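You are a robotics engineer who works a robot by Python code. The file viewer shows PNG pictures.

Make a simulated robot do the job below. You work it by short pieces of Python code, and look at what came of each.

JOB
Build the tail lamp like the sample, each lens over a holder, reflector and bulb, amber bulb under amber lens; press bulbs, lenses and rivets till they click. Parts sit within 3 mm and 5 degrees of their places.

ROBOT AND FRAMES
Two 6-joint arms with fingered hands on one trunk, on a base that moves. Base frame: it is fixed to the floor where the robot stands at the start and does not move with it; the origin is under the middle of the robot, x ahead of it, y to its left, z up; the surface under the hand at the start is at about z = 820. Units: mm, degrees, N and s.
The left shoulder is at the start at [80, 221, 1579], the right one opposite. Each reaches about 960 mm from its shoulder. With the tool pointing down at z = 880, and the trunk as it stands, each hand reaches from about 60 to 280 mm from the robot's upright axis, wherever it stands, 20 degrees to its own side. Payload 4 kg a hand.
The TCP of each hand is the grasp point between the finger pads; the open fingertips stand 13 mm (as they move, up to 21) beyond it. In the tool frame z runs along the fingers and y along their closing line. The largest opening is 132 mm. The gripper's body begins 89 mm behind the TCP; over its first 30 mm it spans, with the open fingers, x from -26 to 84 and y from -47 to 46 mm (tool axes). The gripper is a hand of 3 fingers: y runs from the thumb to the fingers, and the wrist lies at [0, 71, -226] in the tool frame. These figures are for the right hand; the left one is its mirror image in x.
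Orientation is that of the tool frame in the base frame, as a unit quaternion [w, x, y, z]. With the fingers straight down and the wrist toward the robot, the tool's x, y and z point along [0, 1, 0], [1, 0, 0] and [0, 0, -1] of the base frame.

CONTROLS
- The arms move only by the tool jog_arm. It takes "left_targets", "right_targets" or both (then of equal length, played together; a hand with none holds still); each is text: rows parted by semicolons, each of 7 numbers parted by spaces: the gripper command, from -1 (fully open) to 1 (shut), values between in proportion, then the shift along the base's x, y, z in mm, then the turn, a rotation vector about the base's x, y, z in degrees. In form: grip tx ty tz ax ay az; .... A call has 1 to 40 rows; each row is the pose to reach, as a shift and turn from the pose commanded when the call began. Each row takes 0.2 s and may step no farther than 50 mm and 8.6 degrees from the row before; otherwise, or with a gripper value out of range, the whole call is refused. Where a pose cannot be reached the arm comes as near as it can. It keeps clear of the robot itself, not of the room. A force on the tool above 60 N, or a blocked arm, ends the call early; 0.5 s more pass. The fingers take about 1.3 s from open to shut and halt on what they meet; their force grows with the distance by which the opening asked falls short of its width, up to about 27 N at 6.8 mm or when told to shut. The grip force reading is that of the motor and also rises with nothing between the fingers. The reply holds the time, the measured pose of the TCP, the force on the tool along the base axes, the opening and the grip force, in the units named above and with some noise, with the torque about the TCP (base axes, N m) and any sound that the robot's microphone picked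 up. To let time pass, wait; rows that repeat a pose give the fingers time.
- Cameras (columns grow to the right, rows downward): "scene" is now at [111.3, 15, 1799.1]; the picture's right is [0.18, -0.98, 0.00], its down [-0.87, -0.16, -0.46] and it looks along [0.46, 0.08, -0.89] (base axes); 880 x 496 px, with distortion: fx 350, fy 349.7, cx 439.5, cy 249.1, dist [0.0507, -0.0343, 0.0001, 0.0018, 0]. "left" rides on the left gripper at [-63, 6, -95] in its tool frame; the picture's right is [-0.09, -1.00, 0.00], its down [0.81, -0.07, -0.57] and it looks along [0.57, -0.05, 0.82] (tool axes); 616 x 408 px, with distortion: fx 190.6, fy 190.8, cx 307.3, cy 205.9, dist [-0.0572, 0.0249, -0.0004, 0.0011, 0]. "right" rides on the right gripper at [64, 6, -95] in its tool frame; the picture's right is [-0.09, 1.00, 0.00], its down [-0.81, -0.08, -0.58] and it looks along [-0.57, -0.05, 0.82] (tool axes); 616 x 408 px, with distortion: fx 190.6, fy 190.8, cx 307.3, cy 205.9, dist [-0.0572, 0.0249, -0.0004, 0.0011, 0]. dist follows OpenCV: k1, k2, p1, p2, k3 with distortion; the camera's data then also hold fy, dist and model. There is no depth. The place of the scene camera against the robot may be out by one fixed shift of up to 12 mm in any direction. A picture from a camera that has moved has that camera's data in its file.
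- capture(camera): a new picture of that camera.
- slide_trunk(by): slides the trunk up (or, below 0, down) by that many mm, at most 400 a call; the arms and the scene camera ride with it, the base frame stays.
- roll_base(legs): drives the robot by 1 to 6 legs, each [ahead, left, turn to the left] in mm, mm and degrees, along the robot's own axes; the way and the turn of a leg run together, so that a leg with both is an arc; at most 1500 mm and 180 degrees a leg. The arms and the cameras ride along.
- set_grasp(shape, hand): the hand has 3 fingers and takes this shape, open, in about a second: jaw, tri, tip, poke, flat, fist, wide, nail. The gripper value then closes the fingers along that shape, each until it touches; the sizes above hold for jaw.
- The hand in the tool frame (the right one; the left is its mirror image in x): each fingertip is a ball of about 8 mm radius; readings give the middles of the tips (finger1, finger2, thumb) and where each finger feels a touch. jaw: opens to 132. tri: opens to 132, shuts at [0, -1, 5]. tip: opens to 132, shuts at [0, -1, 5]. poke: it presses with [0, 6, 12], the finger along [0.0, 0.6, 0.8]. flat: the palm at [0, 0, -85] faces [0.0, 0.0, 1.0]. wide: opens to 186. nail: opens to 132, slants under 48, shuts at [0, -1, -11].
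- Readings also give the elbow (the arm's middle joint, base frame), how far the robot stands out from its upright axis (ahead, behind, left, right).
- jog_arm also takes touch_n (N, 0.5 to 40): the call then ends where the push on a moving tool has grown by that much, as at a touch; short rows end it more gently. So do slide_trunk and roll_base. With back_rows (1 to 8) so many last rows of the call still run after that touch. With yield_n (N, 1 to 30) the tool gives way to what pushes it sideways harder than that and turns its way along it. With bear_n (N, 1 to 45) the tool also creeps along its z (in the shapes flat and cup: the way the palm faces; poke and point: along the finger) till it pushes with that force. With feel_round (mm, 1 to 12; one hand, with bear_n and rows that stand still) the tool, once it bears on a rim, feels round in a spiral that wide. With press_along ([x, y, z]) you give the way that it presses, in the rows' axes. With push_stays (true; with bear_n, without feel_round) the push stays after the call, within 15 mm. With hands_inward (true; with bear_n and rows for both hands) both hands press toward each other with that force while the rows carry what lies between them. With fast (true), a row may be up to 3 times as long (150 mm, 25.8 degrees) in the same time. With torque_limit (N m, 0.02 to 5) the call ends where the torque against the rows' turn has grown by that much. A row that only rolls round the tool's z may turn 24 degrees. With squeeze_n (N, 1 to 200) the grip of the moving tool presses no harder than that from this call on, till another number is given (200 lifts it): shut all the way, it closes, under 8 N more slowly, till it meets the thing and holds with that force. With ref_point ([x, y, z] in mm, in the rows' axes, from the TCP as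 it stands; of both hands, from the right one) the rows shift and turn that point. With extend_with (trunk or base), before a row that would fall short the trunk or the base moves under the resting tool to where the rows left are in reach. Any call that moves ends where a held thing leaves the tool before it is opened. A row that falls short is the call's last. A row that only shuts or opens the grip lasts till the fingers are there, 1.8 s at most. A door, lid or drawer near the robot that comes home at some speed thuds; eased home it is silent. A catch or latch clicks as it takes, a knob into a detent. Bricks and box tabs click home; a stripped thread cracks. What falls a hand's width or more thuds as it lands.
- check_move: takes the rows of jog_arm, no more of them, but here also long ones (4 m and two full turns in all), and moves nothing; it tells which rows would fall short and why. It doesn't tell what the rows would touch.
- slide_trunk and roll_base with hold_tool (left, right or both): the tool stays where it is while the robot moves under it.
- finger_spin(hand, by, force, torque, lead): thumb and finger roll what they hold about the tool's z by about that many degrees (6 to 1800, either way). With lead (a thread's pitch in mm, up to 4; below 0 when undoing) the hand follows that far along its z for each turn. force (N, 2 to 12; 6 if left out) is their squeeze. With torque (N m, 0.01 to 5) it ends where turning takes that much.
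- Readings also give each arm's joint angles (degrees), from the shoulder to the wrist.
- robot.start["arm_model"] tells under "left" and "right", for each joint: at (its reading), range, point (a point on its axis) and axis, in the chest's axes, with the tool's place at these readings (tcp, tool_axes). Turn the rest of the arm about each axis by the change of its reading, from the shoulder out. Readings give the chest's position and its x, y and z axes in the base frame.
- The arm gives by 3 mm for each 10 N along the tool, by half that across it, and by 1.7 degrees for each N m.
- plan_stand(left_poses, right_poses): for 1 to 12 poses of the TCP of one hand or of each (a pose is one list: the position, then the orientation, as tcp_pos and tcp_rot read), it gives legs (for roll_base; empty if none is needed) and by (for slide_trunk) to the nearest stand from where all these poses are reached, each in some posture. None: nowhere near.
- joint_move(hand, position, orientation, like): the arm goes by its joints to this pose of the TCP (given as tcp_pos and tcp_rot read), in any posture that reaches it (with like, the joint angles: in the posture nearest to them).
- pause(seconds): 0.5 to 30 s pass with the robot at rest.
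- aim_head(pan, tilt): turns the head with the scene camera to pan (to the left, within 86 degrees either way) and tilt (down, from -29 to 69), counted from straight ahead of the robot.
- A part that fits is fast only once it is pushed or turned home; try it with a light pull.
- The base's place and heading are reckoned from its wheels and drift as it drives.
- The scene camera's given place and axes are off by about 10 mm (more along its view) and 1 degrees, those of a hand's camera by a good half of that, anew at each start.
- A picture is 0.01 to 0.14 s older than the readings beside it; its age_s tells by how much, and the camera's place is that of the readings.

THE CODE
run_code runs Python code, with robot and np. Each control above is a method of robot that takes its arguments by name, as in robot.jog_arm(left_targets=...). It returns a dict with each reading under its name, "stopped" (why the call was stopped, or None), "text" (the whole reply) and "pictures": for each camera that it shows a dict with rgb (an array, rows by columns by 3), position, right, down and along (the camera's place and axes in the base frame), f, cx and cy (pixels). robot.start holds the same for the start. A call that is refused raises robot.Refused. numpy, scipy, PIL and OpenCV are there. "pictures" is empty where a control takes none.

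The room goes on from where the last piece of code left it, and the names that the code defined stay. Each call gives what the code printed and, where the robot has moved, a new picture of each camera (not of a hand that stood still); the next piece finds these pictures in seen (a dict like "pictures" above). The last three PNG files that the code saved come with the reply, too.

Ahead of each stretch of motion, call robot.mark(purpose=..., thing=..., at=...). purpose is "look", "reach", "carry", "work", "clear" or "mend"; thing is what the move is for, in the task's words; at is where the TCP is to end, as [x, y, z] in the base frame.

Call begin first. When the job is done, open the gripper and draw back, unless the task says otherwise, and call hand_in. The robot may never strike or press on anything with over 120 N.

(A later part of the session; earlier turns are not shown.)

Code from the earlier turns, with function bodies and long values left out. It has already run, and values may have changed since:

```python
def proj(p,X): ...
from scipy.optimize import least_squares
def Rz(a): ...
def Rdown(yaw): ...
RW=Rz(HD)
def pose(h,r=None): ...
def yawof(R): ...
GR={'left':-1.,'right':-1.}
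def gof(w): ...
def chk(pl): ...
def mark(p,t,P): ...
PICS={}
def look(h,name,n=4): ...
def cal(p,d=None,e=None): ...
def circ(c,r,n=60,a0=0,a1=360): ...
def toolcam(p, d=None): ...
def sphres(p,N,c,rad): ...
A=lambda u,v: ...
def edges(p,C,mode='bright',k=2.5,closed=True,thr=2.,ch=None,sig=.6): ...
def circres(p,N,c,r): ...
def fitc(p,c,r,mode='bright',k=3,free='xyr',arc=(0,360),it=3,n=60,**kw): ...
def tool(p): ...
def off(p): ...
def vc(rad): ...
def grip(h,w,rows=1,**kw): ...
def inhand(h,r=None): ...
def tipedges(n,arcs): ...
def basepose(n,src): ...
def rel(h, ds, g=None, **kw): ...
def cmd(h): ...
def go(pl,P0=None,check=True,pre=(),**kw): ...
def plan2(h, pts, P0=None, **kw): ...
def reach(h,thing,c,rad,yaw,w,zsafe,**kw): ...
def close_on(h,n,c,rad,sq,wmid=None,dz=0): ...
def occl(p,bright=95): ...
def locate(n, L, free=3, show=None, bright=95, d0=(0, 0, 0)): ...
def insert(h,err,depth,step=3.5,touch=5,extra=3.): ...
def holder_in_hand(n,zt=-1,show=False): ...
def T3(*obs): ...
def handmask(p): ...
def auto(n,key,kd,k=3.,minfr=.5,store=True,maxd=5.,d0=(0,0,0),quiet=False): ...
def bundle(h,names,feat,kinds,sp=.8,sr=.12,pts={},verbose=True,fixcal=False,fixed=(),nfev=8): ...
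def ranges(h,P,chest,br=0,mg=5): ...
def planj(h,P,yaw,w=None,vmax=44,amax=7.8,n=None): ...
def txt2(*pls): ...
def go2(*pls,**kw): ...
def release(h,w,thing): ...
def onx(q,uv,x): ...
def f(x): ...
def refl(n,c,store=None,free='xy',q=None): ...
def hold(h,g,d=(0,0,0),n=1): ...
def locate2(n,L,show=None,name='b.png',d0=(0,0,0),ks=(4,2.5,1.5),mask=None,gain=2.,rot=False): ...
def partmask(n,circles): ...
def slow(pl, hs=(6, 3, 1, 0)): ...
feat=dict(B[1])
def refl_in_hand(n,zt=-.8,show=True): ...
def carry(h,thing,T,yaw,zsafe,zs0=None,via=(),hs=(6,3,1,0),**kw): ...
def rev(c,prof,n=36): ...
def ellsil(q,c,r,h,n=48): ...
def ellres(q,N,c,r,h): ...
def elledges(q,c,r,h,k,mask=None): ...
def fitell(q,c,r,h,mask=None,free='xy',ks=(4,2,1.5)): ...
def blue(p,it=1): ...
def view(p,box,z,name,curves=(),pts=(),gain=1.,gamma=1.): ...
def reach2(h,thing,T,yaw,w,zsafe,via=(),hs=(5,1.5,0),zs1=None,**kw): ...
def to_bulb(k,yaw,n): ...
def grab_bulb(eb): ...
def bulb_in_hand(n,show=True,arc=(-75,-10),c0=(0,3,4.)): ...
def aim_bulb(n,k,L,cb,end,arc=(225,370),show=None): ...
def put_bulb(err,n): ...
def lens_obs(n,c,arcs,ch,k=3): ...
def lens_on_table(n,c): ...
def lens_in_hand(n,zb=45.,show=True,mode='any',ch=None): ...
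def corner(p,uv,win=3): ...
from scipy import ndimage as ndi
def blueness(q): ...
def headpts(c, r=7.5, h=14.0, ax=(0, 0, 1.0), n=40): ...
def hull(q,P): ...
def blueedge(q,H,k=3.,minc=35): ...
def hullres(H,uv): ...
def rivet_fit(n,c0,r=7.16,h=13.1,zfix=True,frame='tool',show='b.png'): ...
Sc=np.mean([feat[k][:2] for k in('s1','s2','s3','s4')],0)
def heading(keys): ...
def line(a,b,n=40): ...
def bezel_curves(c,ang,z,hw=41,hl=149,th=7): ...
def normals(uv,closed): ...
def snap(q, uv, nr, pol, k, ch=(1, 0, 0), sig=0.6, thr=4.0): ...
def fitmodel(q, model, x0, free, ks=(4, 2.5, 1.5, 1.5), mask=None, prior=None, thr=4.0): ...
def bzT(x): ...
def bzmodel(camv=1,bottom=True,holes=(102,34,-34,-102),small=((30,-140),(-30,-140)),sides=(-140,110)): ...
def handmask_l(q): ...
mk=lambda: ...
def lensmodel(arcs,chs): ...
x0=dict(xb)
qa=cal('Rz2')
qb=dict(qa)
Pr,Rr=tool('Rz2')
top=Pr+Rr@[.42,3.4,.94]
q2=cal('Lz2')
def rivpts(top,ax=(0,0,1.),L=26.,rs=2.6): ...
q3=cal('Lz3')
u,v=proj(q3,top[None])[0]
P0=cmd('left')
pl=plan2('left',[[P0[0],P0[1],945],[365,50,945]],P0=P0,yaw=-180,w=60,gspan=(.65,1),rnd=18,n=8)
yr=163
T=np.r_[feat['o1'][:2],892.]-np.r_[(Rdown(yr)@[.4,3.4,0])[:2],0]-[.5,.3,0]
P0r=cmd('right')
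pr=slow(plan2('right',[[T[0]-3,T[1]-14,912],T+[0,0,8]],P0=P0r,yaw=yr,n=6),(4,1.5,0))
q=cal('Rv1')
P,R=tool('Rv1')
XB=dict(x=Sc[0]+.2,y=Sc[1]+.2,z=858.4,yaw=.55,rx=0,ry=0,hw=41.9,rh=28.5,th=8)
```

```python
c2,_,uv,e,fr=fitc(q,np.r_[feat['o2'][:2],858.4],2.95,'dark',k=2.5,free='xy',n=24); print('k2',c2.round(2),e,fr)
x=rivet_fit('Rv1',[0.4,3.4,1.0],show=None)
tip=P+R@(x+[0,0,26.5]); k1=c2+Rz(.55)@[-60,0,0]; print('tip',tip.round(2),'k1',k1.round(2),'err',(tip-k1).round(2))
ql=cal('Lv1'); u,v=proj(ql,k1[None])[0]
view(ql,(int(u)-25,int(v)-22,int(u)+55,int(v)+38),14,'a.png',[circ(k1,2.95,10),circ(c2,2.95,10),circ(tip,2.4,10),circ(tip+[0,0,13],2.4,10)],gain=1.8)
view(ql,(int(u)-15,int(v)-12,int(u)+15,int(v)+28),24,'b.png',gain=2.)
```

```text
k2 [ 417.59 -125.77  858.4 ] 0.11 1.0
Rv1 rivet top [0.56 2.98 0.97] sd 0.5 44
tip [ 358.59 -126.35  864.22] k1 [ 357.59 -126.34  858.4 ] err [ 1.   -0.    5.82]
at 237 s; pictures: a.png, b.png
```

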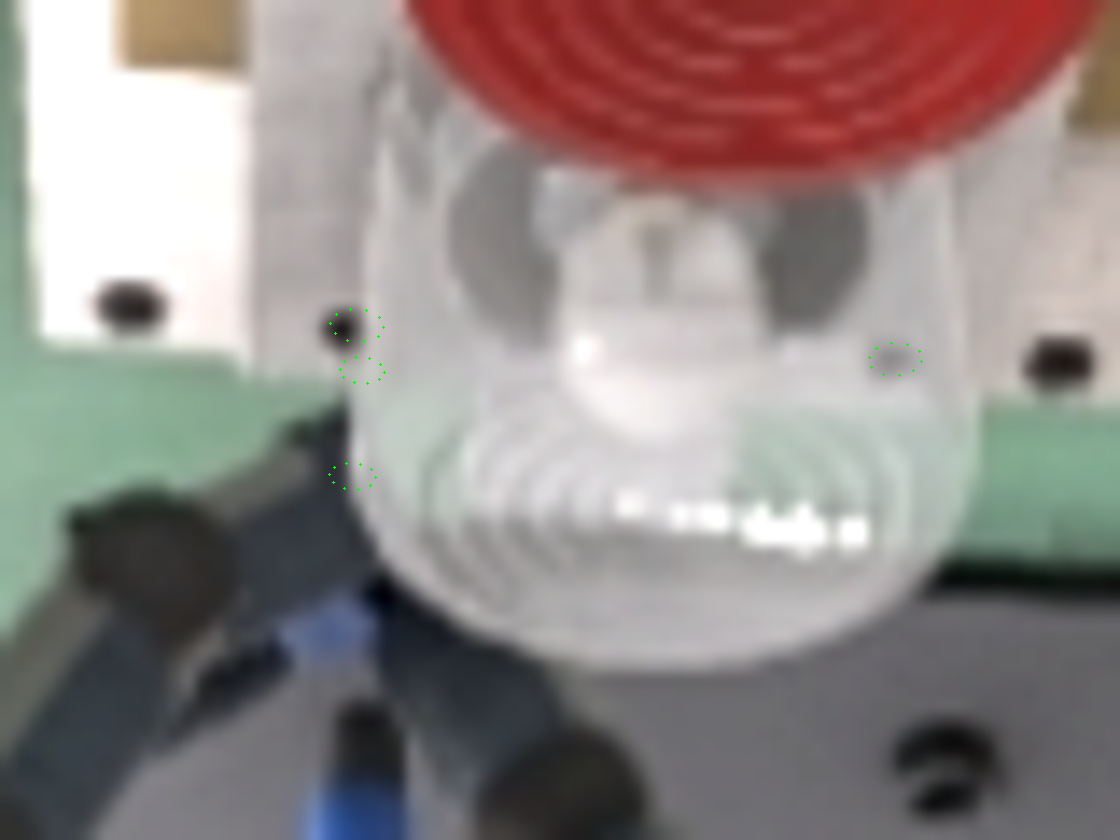

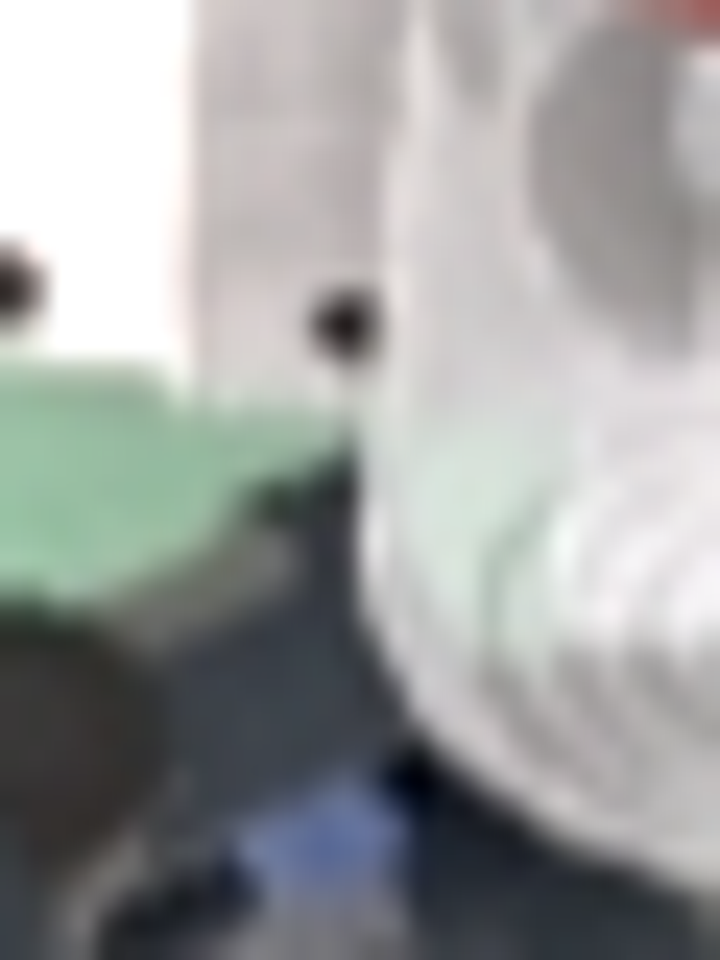

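```python
def rivet_in_hand(n,z=1.,show='b.png',r=7.16,h=13.1,y0=3.3):
    q=toolcam(n); sg=1 if PICS[n]['h']=='right' else -1; x=np.array([0.3*sg,y0,0.])
    def pts(x_): return headpts([x_[0],x_[1],z],r,h,(0,-np.tan(np.radians(x_[2])),-1.))
    for it in range(3):
        H=hull(q,pts(x)); E=blueedge(q,H,2.5 if it==0 else 1.5,minc=22); d=E-(H.max(0)+H.min(0))/2; a=np.degrees(np.arctan2(d[:,1],sg*d[:,0]))%360
        E=E[((a>8)&(a<112))|((a>208)&(a<252))]
        f_=lambda x_:np.r_[hullres(hull(q,pts(x_)),E),x_[2]*.25]
        o=least_squares(f_,x,loss='cauchy',f_scale=.4,jac=lambda x_:np.stack([(f_(x_+.05*e)-f_(x_-.05*e))/.1 for e in np.eye(3)],1)); x=o.x
    print(n,'rivet top',x[:2].round(2),'tilt y %.1f'%x[2],'sd',np.std(o.fun).round(2),len(E))
    if show:
        u,v=proj(q,np.array([[x[0],x[1],z]]))[0]; view(q,(int(u)-25,int(v)-30,int(u)+25,int(v)+20),16,show,[pts(x)[::2]],[E],gain=2.)
    return x
for n in('Rr2c','Rr2d','Rz2','Rz3','Rv1'): xr=rivet_in_hand(n)
def endmodel(sv,su_list=(1,-1),small=(1,-1),tab=True):
    # one end of the bezel: sv=-1 right end, +1 left end; edges of its top face
    def model(x):
        T=bzT(x); L=[]; hw=x['hw']; hl=x['hl']; tw=x['tw']; tl=x['tl']
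        for s in small:
            c=np.array([30*s,140*sv,0.]); L.append((T(circ(c,2.95,20)),T(circ(c,4,20)),'k%d'%s))
        for s in su_list:
            C=line([s*hw,sv*(hl-3),0],[s*hw,sv*(hl-45),0],20); L.append((T(C),T(C-[s,0,0]),'side%d'%s,(1,0,0),0))
            C=line([s*(tw+3),sv*hl,0],[s*(hw-3),sv*hl,0],12); L.append((T(C),T(C-[0,sv,0]),'end%d'%s,(1,0,0),0))
        if tab:
            for s in(1,-1):
                C=line([s*tw,sv*(hl+3),0],[s*tw,sv*(tl-2),0],12); L.append((T(C),T(C-[s,0,0]),'tab%d'%s,(0,0,1),0))
            C=line([-tw+2,sv*tl,0],[tw-2,sv*tl,0],14); L.append((T(C),T(C-[0,sv,0]),'tabend',(0,0,1),0))
        return L
    return model
def fingermask(q):
    im=ndi.gaussian_filter(q['rgb'].astype(float),(.7,.7,0)); m=((im[...,2]-im[...,0])>3)&((im[...,2]-im[...,1])>-2); return ndi.binary_dilation(m,iterations=3)
XB.update(hl=150,tw=15,tl=180)
x2=dict(XB); x2.update(x=387,y=13.9,z=916)
qa=cal('Rz2'); xa,E=fitmodel(qa,endmodel(-1),x2,['x','y','z','yaw','hl','tw','tl'],mask=fingermask(qa),ks=(3,2,1.2,1.2),thr=2.5)
view(qa,(255,245,375,325),9,'a.png',[m[0] for m in endmodel(-1)(xa)],E,gain=1.4)
```

```text
Rr2c rivet top [0.52 3.99] tilt y -4.0 sd 0.27 37
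Rr2d rivet top [0.27 3.68] tilt y -3.9 sd 0.28 37
Rz2 rivet top [0.44 2.94] tilt y -0.9 sd 0.32 38
Rz3 rivet top [0.43 2.91] tilt y -1.1 sd 0.33 38
Rv1 rivet top [0.44 2.97] tilt y -0.8 sd 0.28 38
{'x': 382.1, 'y': 8.8, 'z': 922.94, 'yaw': 1.15, 'hl': 158.21, 'tw': 17.75, 'tl': 179.1} in 0.96 114
    [('k1', 20, 0.1), ('k-1', 10, 0.15), ('side1', 20, -0.06), ('end1', 8, 0.05), ('side-1', 20, 0.09), ('end-1', 9, -0.07), ('tab1', 5, 0.19), ('tab-1', 12, -0.02), ('tabend', 10, -0.03)]
at 237 s; pictures: b.png, a.png
```

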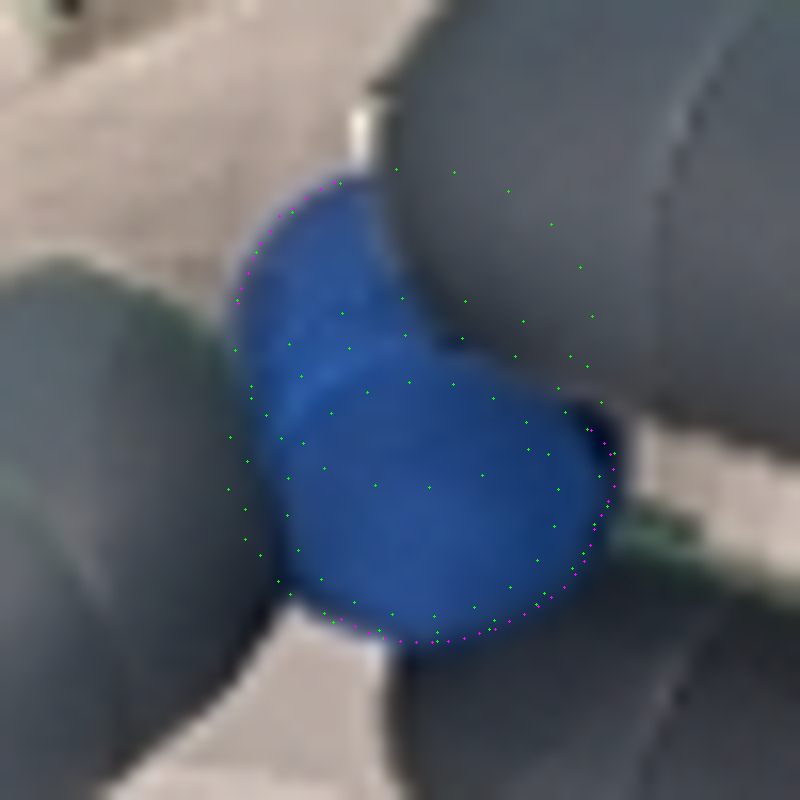

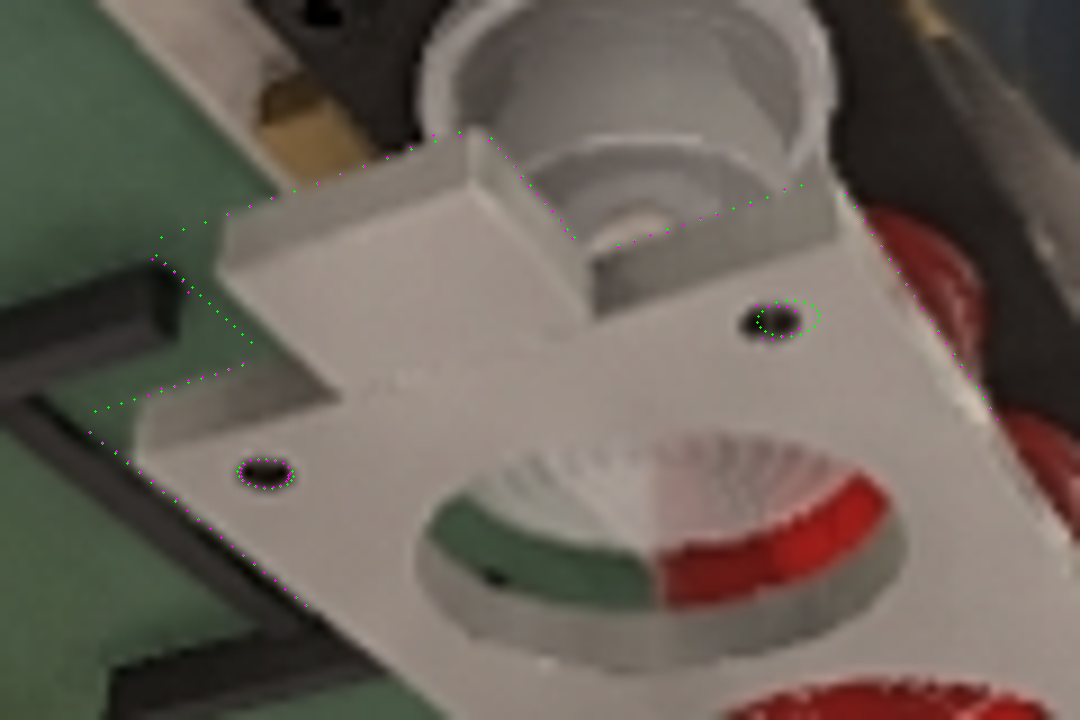

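```python
mark('carry','rivet',[360.3,-127,888])
r=rel('right',[[-1.1,.1,-1.8],[-1.3,.1,-3.4]])
def riv_err(n,h,key,other,dvec,L=26.5,z=1.):
    look(h,n); q=cal(n); P,R=tool(n); xr=rivet_in_hand(n,z=z)
    tip=P+R@np.array([xr[0],xr[1]+L*np.tan(np.radians(xr[2]))*.6,z+L])
    c2,_,uv,e,fr=fitc(q,np.r_[feat[other][:2],858.4],2.95,'dark',k=2.5,free='xy',n=24); k1=c2+Rz(.55)@np.r_[dvec,0.]
    print('P',P.round(2),'cmd',cmd(h).round(2),'other',c2.round(2),e,fr,'tip',tip.round(2),'hole',k1.round(2),'err',(tip-k1).round(2)); return tip-k1,q,k1,tip
err,q,k1,tip=riv_err('Rv2','right','o1','o2',[-60,0])
view(q,(225,130,345,220),9,'a.png',bezel_curves(k1[:2]+(Rz(.55)@[30,140,0])[:2],.55,858.4,41.9,150,8)+[circ(tip,2.4,12)],gain=1.4)
```

```text
right t 237.8 P [ 359.3 -128.9  888.9] yaw 163.1 z [-0.002  0.004 -1.   ] F [-0.7  0.8 -0.3] w 4.9 gf 11.5 q [-27.7, -21.5, 0.0, 125.3, -27.8, -74.7, -134.8] chest 1432.8
  > right_touch: [[6.1, 7.5, 4.0], [-7.2, 6.8, 4.9], [1.2, -4.3, 3.6]]
  > right joints allow a turn about the tool's z of: [60.0, -30.0]
Rv2 rivet top [0.48 3.01] tilt y -1.1 sd 0.28 38
P [ 361.59 -127.36  888.26] cmd [ 359.65 -127.45  888.59] other [ 418.58 -125.33  858.4 ] 0.11 1.0 tip [ 358.91 -126.88  860.75] hole [ 358.58 -125.9   858.4 ] err [ 0.33 -0.98  2.35]
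at 238 s; pictures: scene, right, b.png, a.png
```

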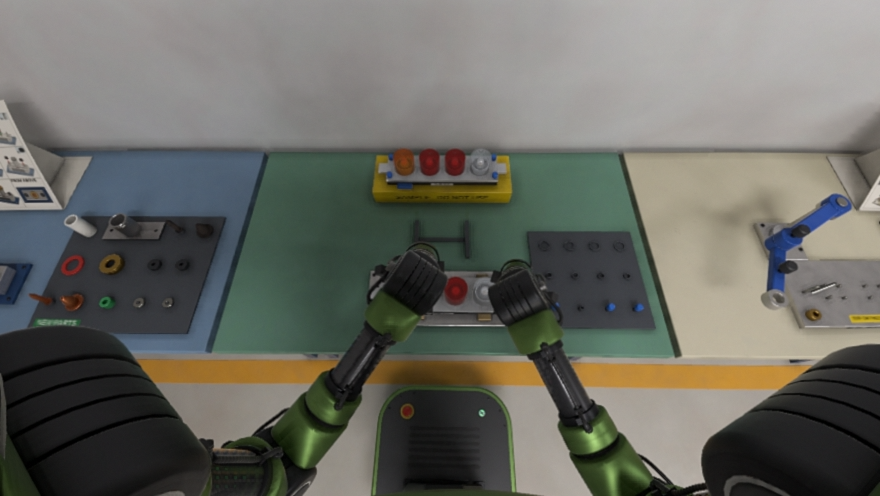

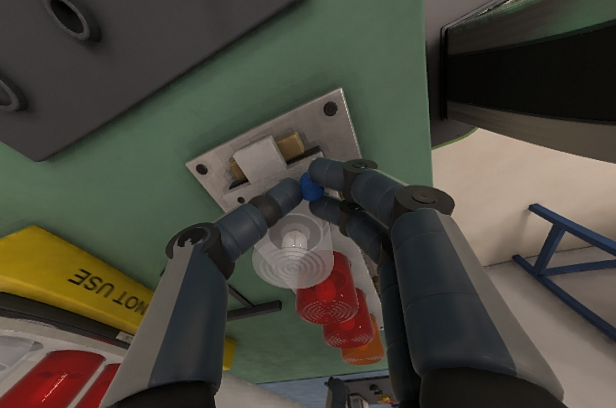

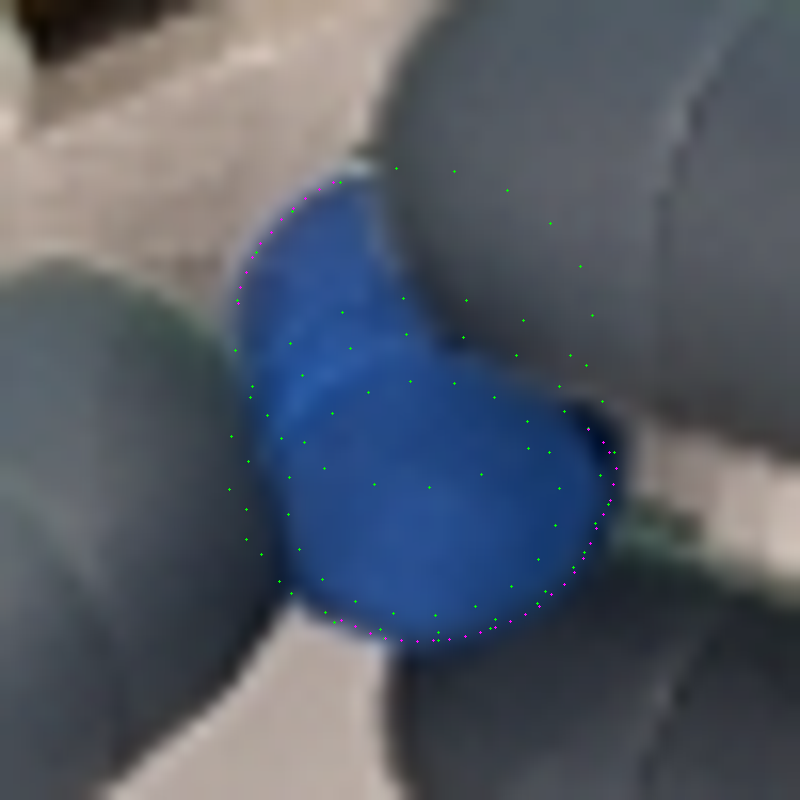

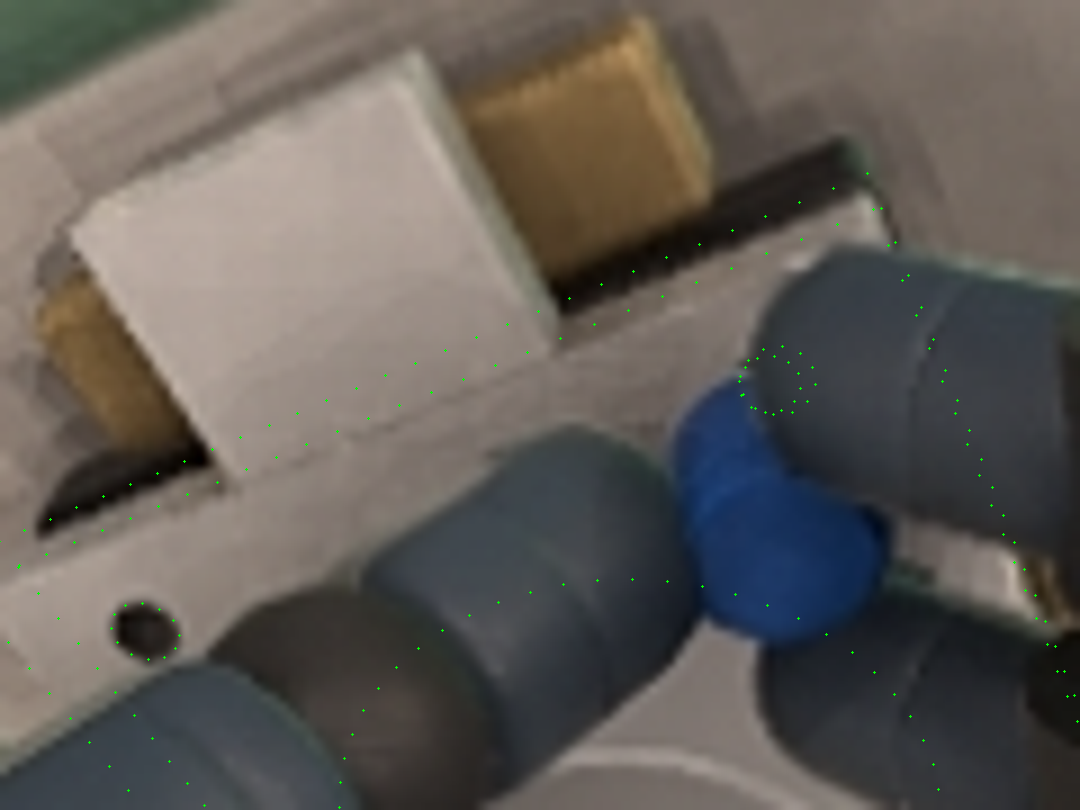

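```python
mark('work','rivet',[359.5,-126.8,873])
zs=[.4,1.6,3,4.5,6.5,8.5,10.5,12.5,14,15.5,17,18.5]
r=rel('right',[[-.3,.8,-z] for z in zs],touch_n=4)
print(cmd('right'))
look('right','Rv3'); xr=rivet_in_hand('Rv3')
```

```text
right t 241.1 P [ 360.  -127.4  870.2] yaw 163.1 z [ 0.001  0.003 -1.   ] F [ 2.6  1.5 -1.4] w 4.8 gf 15.9 q [-28.1, -21.8, 0.0, 122.5, -28.4, -72.2, -132.9] chest 1432.8
  > right_touch: [[7.4, 6.7, 4.1], [-6.6, 5.5, 4.6], [1.6, -4.9, 3.9]]
  > right joints allow a turn about the tool's z of: [60.0, -30.0]
  > heard: snap
  > stopped in row 12 (right hand): the force on the tool changed by as much as was asked; the commanded pose now lies on the row's line, as far along as the tool got
  STOPPED stopped in row 12 (right hand): the force on the tool changed by as much as was asked; the commanded pose now lies on the row's line, as far along as the tool got
[ 359.24808251 -127.00356081  870.99986592]
Rv3 rivet top [0.36 2.19] tilt y 2.7 sd 0.37 38
at 241 s; pictures: scene, right, b.png
```

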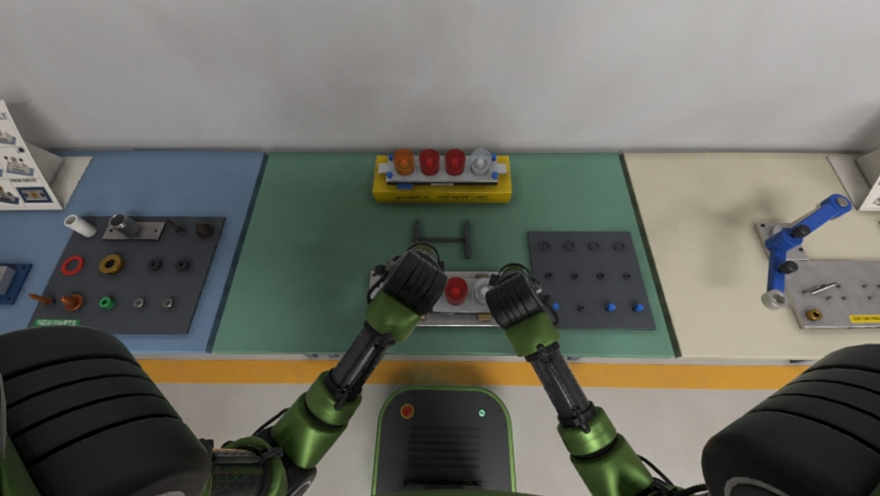

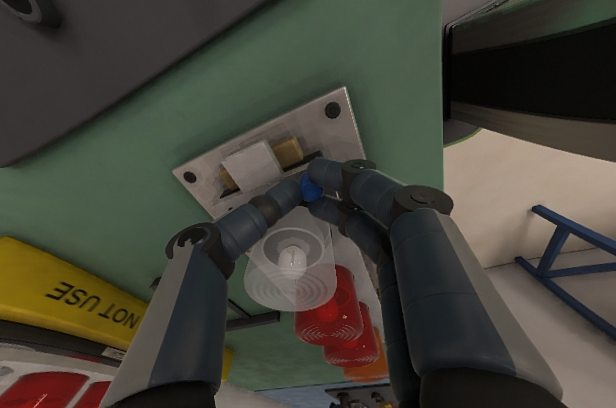

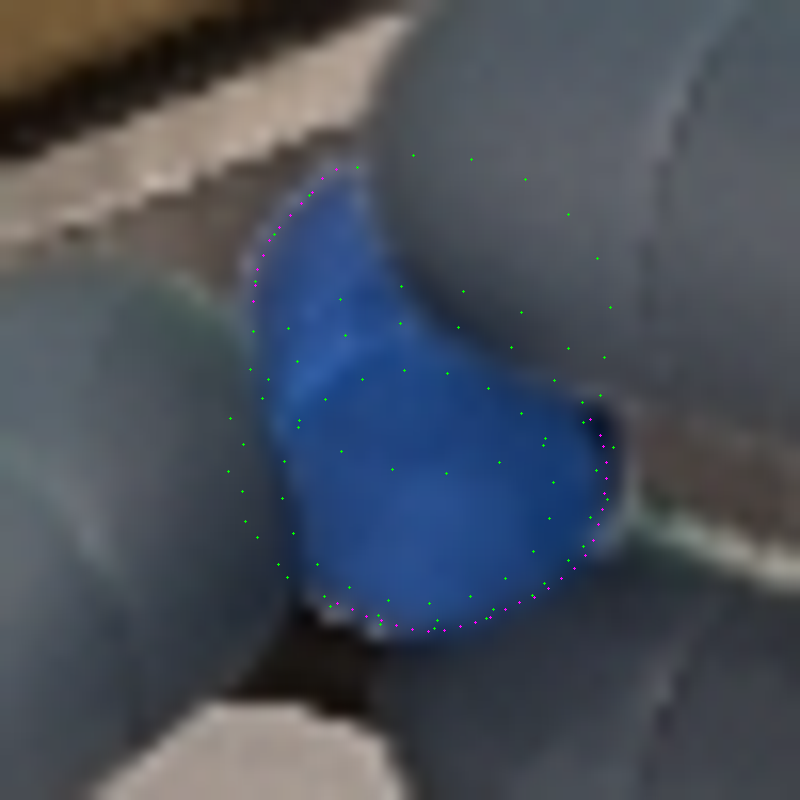

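```python
mark('work','rivet',pose('right')[0]+[0,0,1])
r=rel('right',[[0,0,1.]]*3)
Fz=(np.array(r['right_mean force'])@RW)[2]; print('pull',Fz)
assert Fz<-1.3
release('right',24,'rivet')
yr=120; Tr=np.r_[feat['r4'][:2],857.6]-np.r_[(Rdown(yr)@[.2,2.7,0])[:2],0]
P0r=cmd('right')
pr=slow(plan2('right',[[P0r[0],P0r[1],903],[Tr[0],Tr[1],898],Tr+[0,0,9]],P0=P0r,yaw=yr,w=32,yspan=(.2,.9),gspan=(.2,.7),rnd=14),(5,1.5,0))
yl=-190; Tl=np.r_[feat['r1'][:2],857.6]-np.r_[(Rdown(yl)@[0,2.7,0])[:2],0]
P0=cmd('left')
pl=slow(plan2('left',[[Tl[0],-135,938],[Tl[0],Tl[1],900],Tl+[0,0,9]],P0=P0,yaw=yl,w=32,yspan=(.1,.8),gspan=(.1,.7)),(5,1.5,0))
pl['seq']=[(GR['left'],P0,pose('left')[1])]*3+pl['seq']
N=max(len(pl['seq']),len(pr['seq']))
for i in range(N):
    a=pl['seq'][min(i,len(pl['seq'])-1)]; b=pr['seq'][min(i,len(pr['seq'])-1)]
    wl=a[1]+a[2]@[0,71,-226]; wr=b[1]+b[2]@[0,71,-226]
    print(a[1].round(0),round(yawof(a[2])),b[1].round(0),round(yawof(b[2])),round(np.linalg.norm((wl-wr)[:2])))
print(robot.check_move(**txt2(pl,pr))['text'][:200])
```

```text
right t 241.8 P [ 359.9 -127.8  870.3] yaw 163.1 z [-0.002  0.004 -1.   ] F [ 3.9  2.7 -3.8] w 4.8 gf 16.3 q [-28.0, -21.8, 0.0, 122.6, -28.3, -72.2, -133.0] chest 1432.8
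  > left_mean force: [-0.11, -0.14, 0.51]
  > right_mean force: [2.7, 3.31, -3.19]
  > right_touch: [[6.4, 5.3, 4.2], [-7.2, 4.6, 4.3], [1.1, -5.5, 3.4]]
  > right joints allow a turn about the tool's z of: [60.0, -30.0]
pull -3.1899999999999995
right t 244.4 P [ 359.8 -127.3  870.6] yaw 163.1 z [-0.002  0.004 -1.   ] F [-0.4 -0.6  0.6] w 26.2 gf 0.2 q [-28.0, -21.7, 0.0, 122.5, -28.3, -72.2, -133.0] chest 1432.8
  > left_mean force: [-0.06, 0.07, 0.03]
  > right_mean force: [0.41, 0.39, -0.43]
  > right joints allow a turn about the tool's z of: [60.0, -30.0]
[364.  49. 944.] 180 [ 359. -127.  888.] 163 157
[364.  49. 944.] 180 [ 360. -151.  903.] 163 182
[364.  49. 944.] 180 [ 361. -192.  902.] 161 219
[364.  33. 944.] 180 [ 362. -232.  901.] 154 236
[365.   0. 943.] 179 [ 363. -272.  901.] 147 237
[365. -41. 941.] 177 [ 364. -313.  900.] 141 231
[366. -82. 940.] 176 [ 365. -353.  899.] 134 227
[ 367. -123.  938.] 174 [ 366. -394.  899.] 127 223
[ 367. -164.  929.] 172 [ 367. -434.  898.] 121 222
[ 367. -203.  917.] 171 [ 368. -449.  880.] 120 200
[ 367. -241.  902.] 170 [ 368. -449.  867.] 120 163
[ 367. -255.  880.] 170 [ 368. -449.  863.] 120 149
[ 367. -255.  867.] 170 [ 368. -449.  859.] 120 149
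[ 367. -255.  863.] 170 [ 368. -449.  858.] 120 149
[ 367. -255.  859.] 170 [ 368. -449.  858.] 120 149
[ 367. -255.  858.] 170 [ 368. -449.  858.] 120 149
every row is in reach
left fingertips at the last pose, as now bent (base frame): [[490.0, -141.0, 853.0], [495.0, -165.0, 853.0], [568.0, -136.0, 854.0]]
right fingertips at the last pose, as now ben
at 244 s; pictures: scene, right
```

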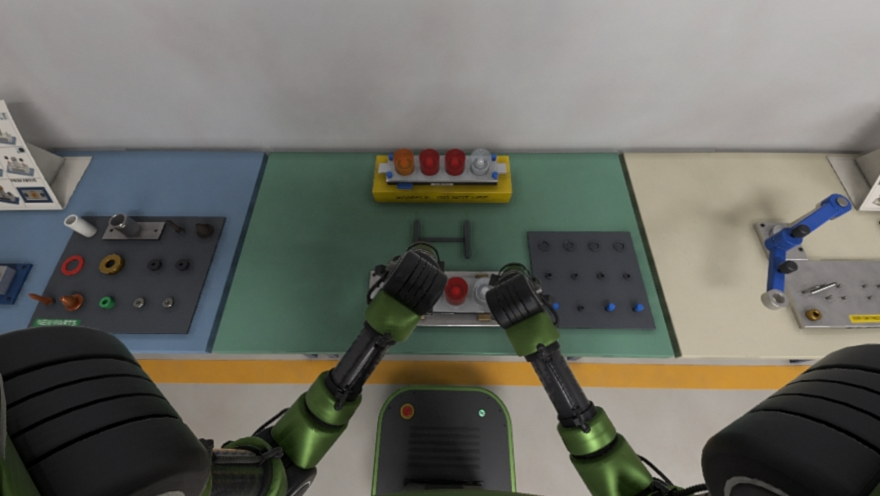

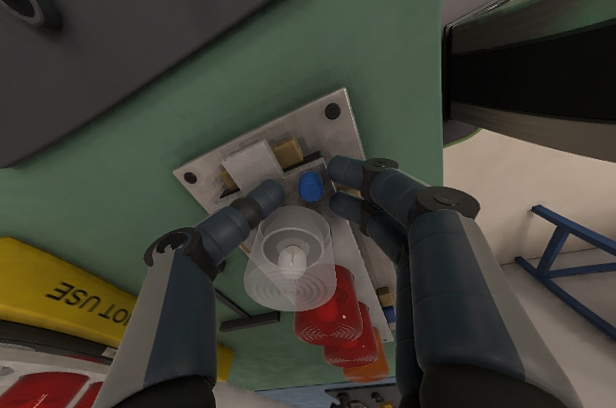

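```python
mark('reach','rivet',Tl)
r=go2(pl,pr)
look('left','Lr1a'); look('right','Rr4a')
for n,f in(('Lr1a','a.png'),('Rr4a','b.png')):
    P,R=tool(n); zt=P[2]-856.4; print(P.round(2),cmd(PICS[n]['h']).round(2))
    rivet_fit(n,[0,2.7,zt],show=f); rivet_fit(n,[0,2.7,zt],zfix=False,show=None)
```

```text
left t 248.7 P [ 368.3 -256.7  858.4] yaw 170.0 z [-0.     0.004 -1.   ] F [-0.6 -0.4  0.2] w 31.1 gf 0.0 q [-65.0, 20.7, 0.0, 73.7, -33.6, -72.0, -121.0] chest 1432.2
  > left joints allow a turn about the tool's z of: [40.0, -20.0]
  > right joints allow a turn about the tool's z of: [80.0, -10.0]
right t 248.7 P [ 366.5 -449.3  859. ] yaw 120.0 z [ 0.    -0.004 -1.   ] F [-0.7 -0.1 -0.8] w 32.0 gf 0.1 q [33.6, -12.3, 0.0, 113.0, -18.7, -64.8, -151.0] chest 1432.2
  > left joints allow a turn about the tool's z of: [40.0, -20.0]
  > right joints allow a turn about the tool's z of: [80.0, -10.0]
[ 365.99 -253.89  856.04] [ 366.82 -255.34  857.96]
Lr1a rivet top [-0.09  3.17  1.42] sd 0.61 82
Lr1a rivet top [-0.02  3.17  1.54] sd 0.19 82
[ 367.68 -449.62  858.38] [ 367.77 -449.5   857.94]
Rr4a rivet top [-0.82  3.11  1.41] sd 0.23 87
Rr4a rivet top [-0.69  3.12  1.17] sd 0.15 87
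at 249 s; pictures: scene, right, left, a.png, b.png
```

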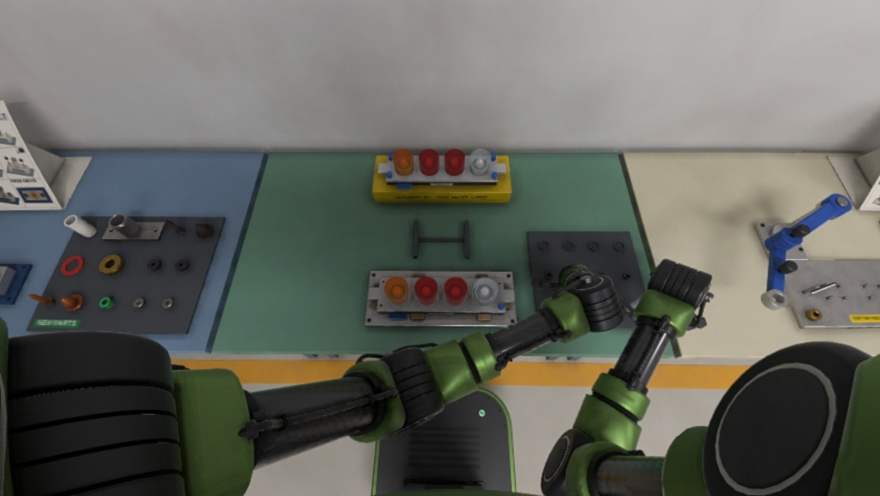

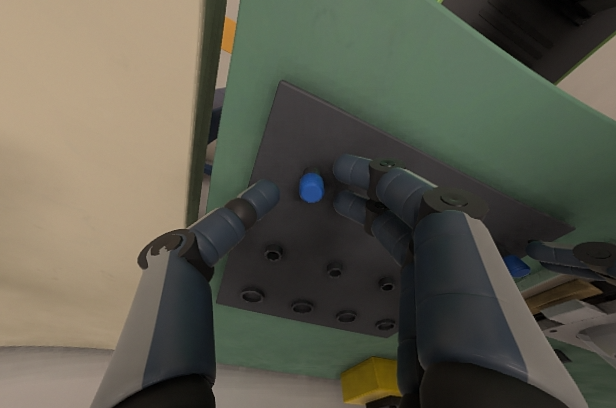

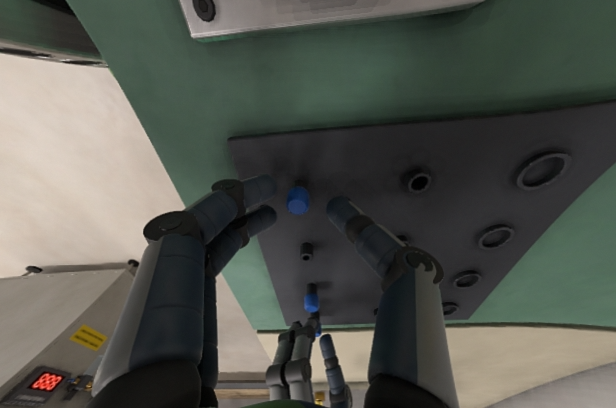

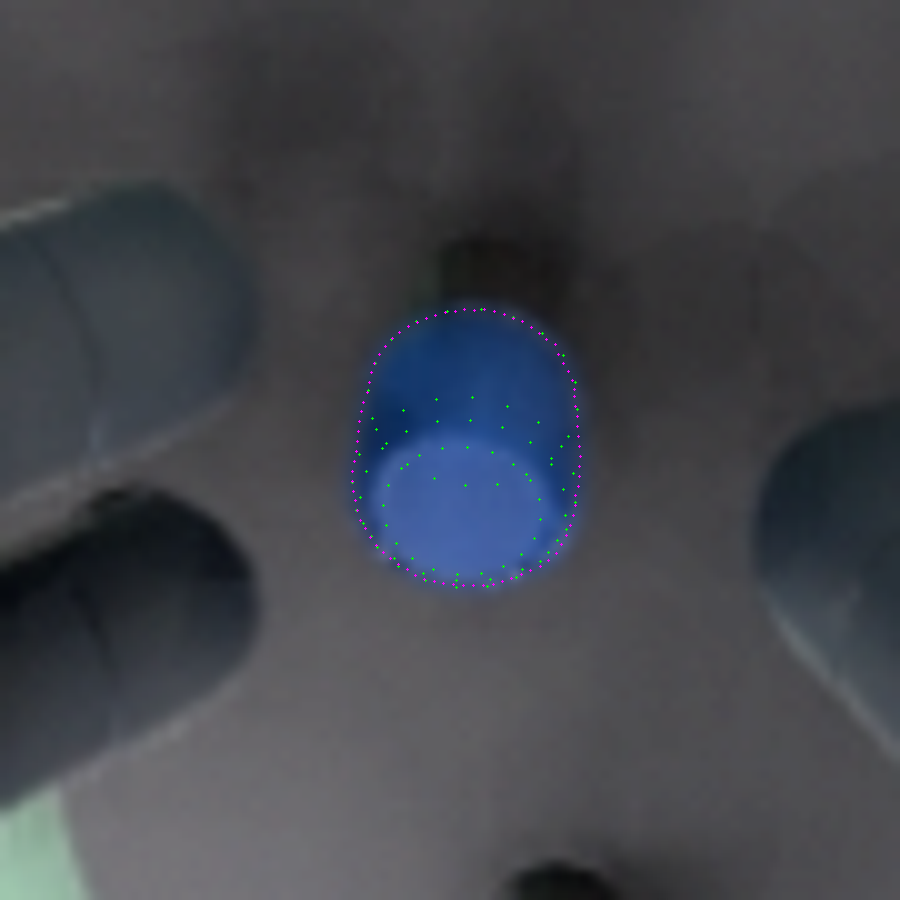

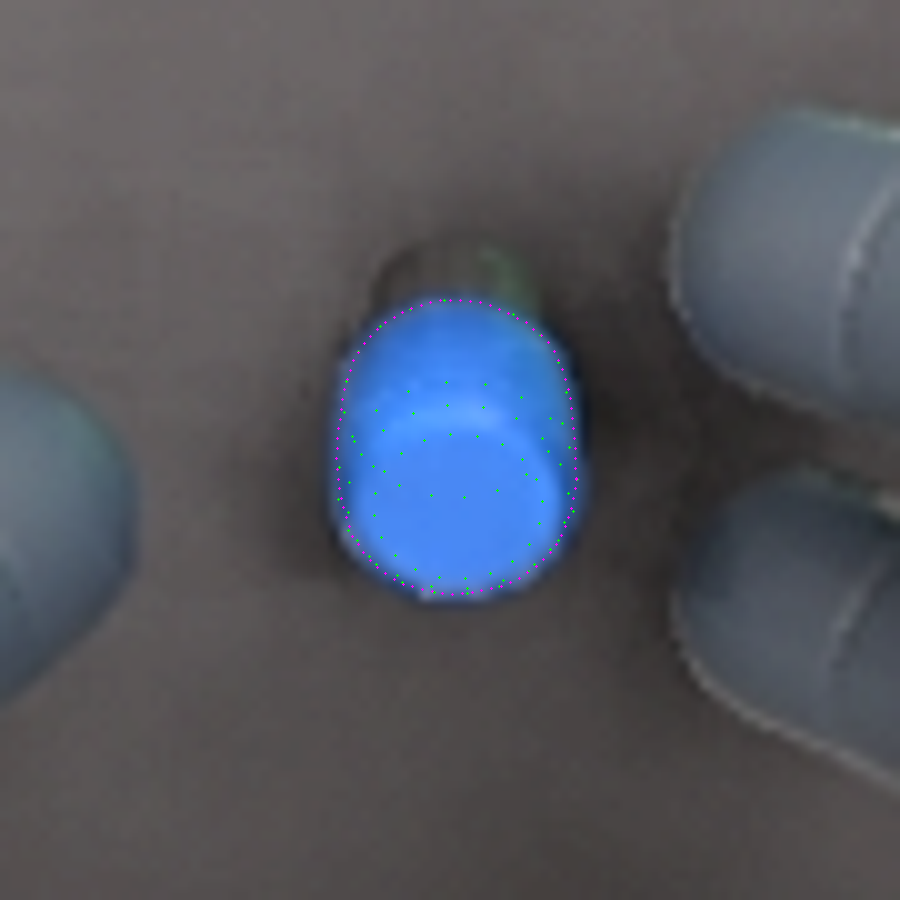

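```python
mark('reach','rivet',pose('left')[0])
dr=pose('right')[1]@np.array([-1.0,0.,0]); dr[2]=-0.3
r=go2(hold('right',[gof(22),gof(17),1.],dr),hold('left',[gof(22),gof(17),1.],[0,0,0]),squeeze_n=16)
print(r['right_fingertips'],r['left_fingertips'])
look('left','Lr1b'); look('right','Rr4b')
xl_=rivet_in_hand('Lr1b',z=1.5,show='a.png'); xr=rivet_in_hand('Rr4b')
```

```text
right t 250.8 P [ 368.7 -449.7  857.5] yaw 120.0 z [ 0.    -0.004 -1.   ] F [ 0.1 -0.2  0.4] w 4.2 gf 15.9 q [33.4, -12.2, 0.0, 113.0, -18.8, -64.8, -150.9] chest 1432.2
  > left_mean force: [0.16, 0.24, 0.22]
  > left_touch: [[-6.8, 9.2, 5.5], [6.4, 4.0, 3.1], [-0.9, -2.0, 3.6]]
  > right_mean force: [-0.07, 0.09, 0.24]
  > right_touch: [[7.3, 6.1, 4.9], [-6.4, 10.2, 5.1], [0.3, -2.4, 3.0]]
  > left joints allow a turn about the tool's z of: [40.0, -20.0]
  > right joints allow a turn about the tool's z of: [80.0, -10.0]
left t 250.8 P [ 368.7 -256.6  858.3] yaw 170.1 z [-0.001  0.002 -1.   ] F [ 0.1  0.3 -0.2] w 5.5 gf 16.2 q [-65.0, 20.7, 0.0, 73.7, -33.7, -72.0, -121.0] chest 1432.2
  > left_mean force: [0.16, 0.24, 0.22]
  > left_touch: [[-6.8, 9.2, 5.5], [6.4, 4.0, 3.1], [-0.9, -2.0, 3.6]]
  > right_mean force: [-0.07, 0.09, 0.24]
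  > right_touch: [[7.3, 6.1, 4.9], [-6.4, 10.2, 5.1], [0.3, -2.4, 3.0]]
  > left joints allow a turn about the tool's z of: [40.0, -20.0]
  > right joints allow a turn about the tool's z of: [80.0, -10.0]
[[11.7, 6.1, 3.7], [-12.2, 12.2, 4.7], [-0.4, -7.9, 3.0]] [[-12.4, 12.9, 5.1], [11.9, 3.8, 3.0], [0.2, -7.6, 2.2]]
Lr1b rivet top [0.18 6.9 ] tilt y -11.5 sd 0.66 19
Rr4b rivet top [-0.11  4.89] tilt y 0.4 sd 0.31 24
at 251 s; pictures: scene, right, left, a.png, b.png
```

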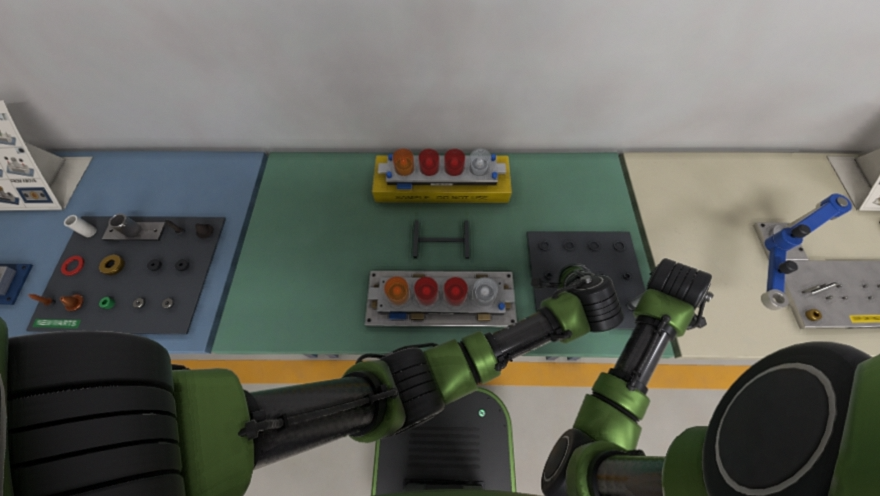

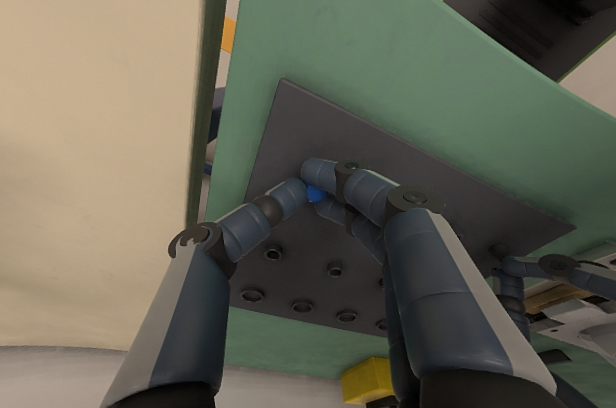

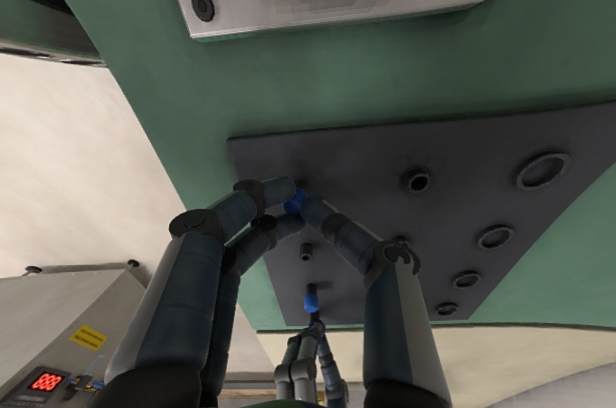

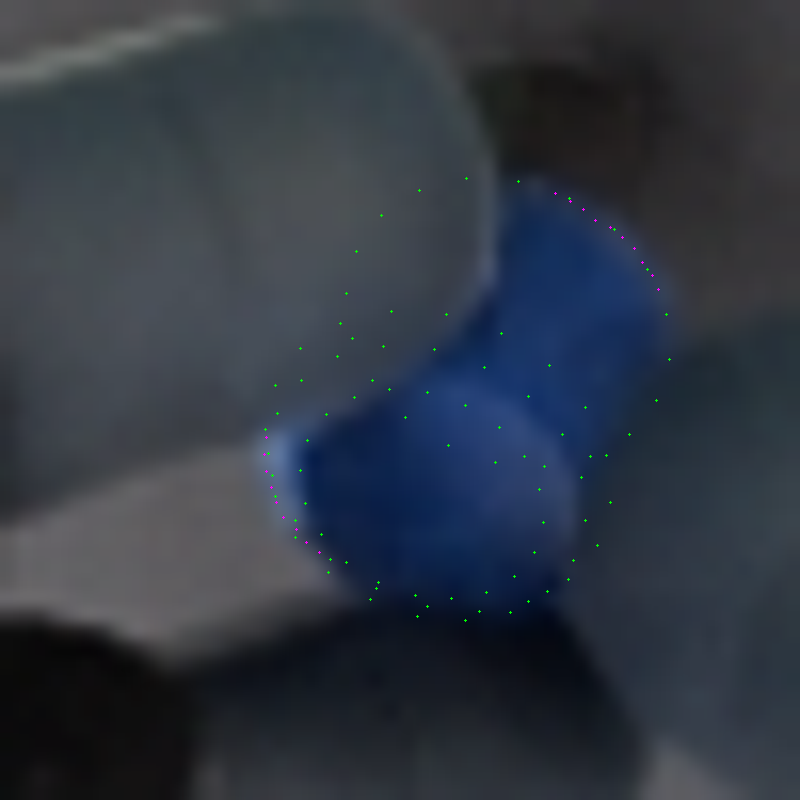

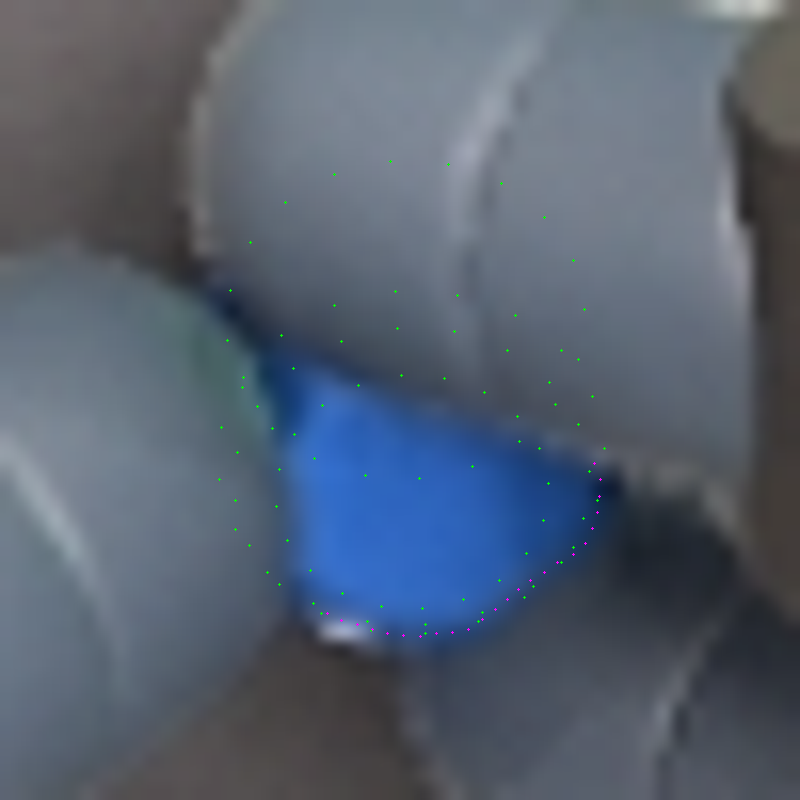

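```python
mark('mend','rivet',pose('left')[0])
r=go2(hold('right',[1.]*3,[0,0,0]),hold('left',[1.]*3,[0,0,0]),squeeze_n=6)
print(r['right_fingertips'],r['left_fingertips'])
look('left','Lr1c'); look('right','Rr4c')
xl_=rivet_in_hand('Lr1c',z=1.5,show='a.png',y0=5); xr=rivet_in_hand('Rr4c',y0=4)
```

```text
right t 252.0 P [ 368.7 -449.7  857.4] yaw 120.0 z [ 0.    -0.004 -1.   ] F [ 0.8  0.  -0.4] w 3.6 gf 5.9 q [33.4, -12.2, 0.0, 112.9, -18.8, -64.8, -150.8] chest 1432.2
  > left_mean force: [0.84, 0.13, 0.42]
  > left_touch: [[-6.7, 9.6, 5.3], [5.9, 5.2, 3.8], [-0.6, -2.0, 3.7]]
  > right_mean force: [0.07, -0.24, 0.27]
  > right_touch: [[7.2, 6.2, 6.1], [-7.8, 9.1, 4.6], [0.3, -1.7, 4.1]]
  > left joints allow a turn about the tool's z of: [40.0, -20.0]
  > right joints allow a turn about the tool's z of: [80.0, -10.0]
left t 252.0 P [ 368.6 -256.9  858.6] yaw 170.0 z [-0.001  0.002 -1.   ] F [ 1.3 -0.8  1.1] w 4.6 gf 5.9 q [-65.0, 20.7, 0.0, 73.8, -33.7, -72.0, -121.0] chest 1432.2
  > left_mean force: [0.84, 0.13, 0.42]
  > left_touch: [[-6.7, 9.6, 5.3], [5.9, 5.2, 3.8], [-0.6, -2.0, 3.7]]
  > right_mean force: [0.07, -0.24, 0.27]
  > right_touch: [[7.2, 6.2, 6.1], [-7.8, 9.1, 4.6], [0.3, -1.7, 4.1]]
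  > left joints allow a turn about the tool's z of: [40.0, -20.0]
  > right joints allow a turn about the tool's z of: [80.0, -10.0]
[[12.4, 7.3, 4.1], [-12.1, 13.0, 6.5], [0.1, -9.6, 3.2]] [[-12.4, 12.9, 5.1], [12.8, 5.4, 3.6], [-1.0, -8.9, 2.6]]
Lr1c rivet top [-0.24  5.99] tilt y -6.5 sd 0.46 24
Rr4c rivet top [0.01 4.64] tilt y 0.3 sd 0.16 24
at 252 s; pictures: scene, a.png, b.png
```

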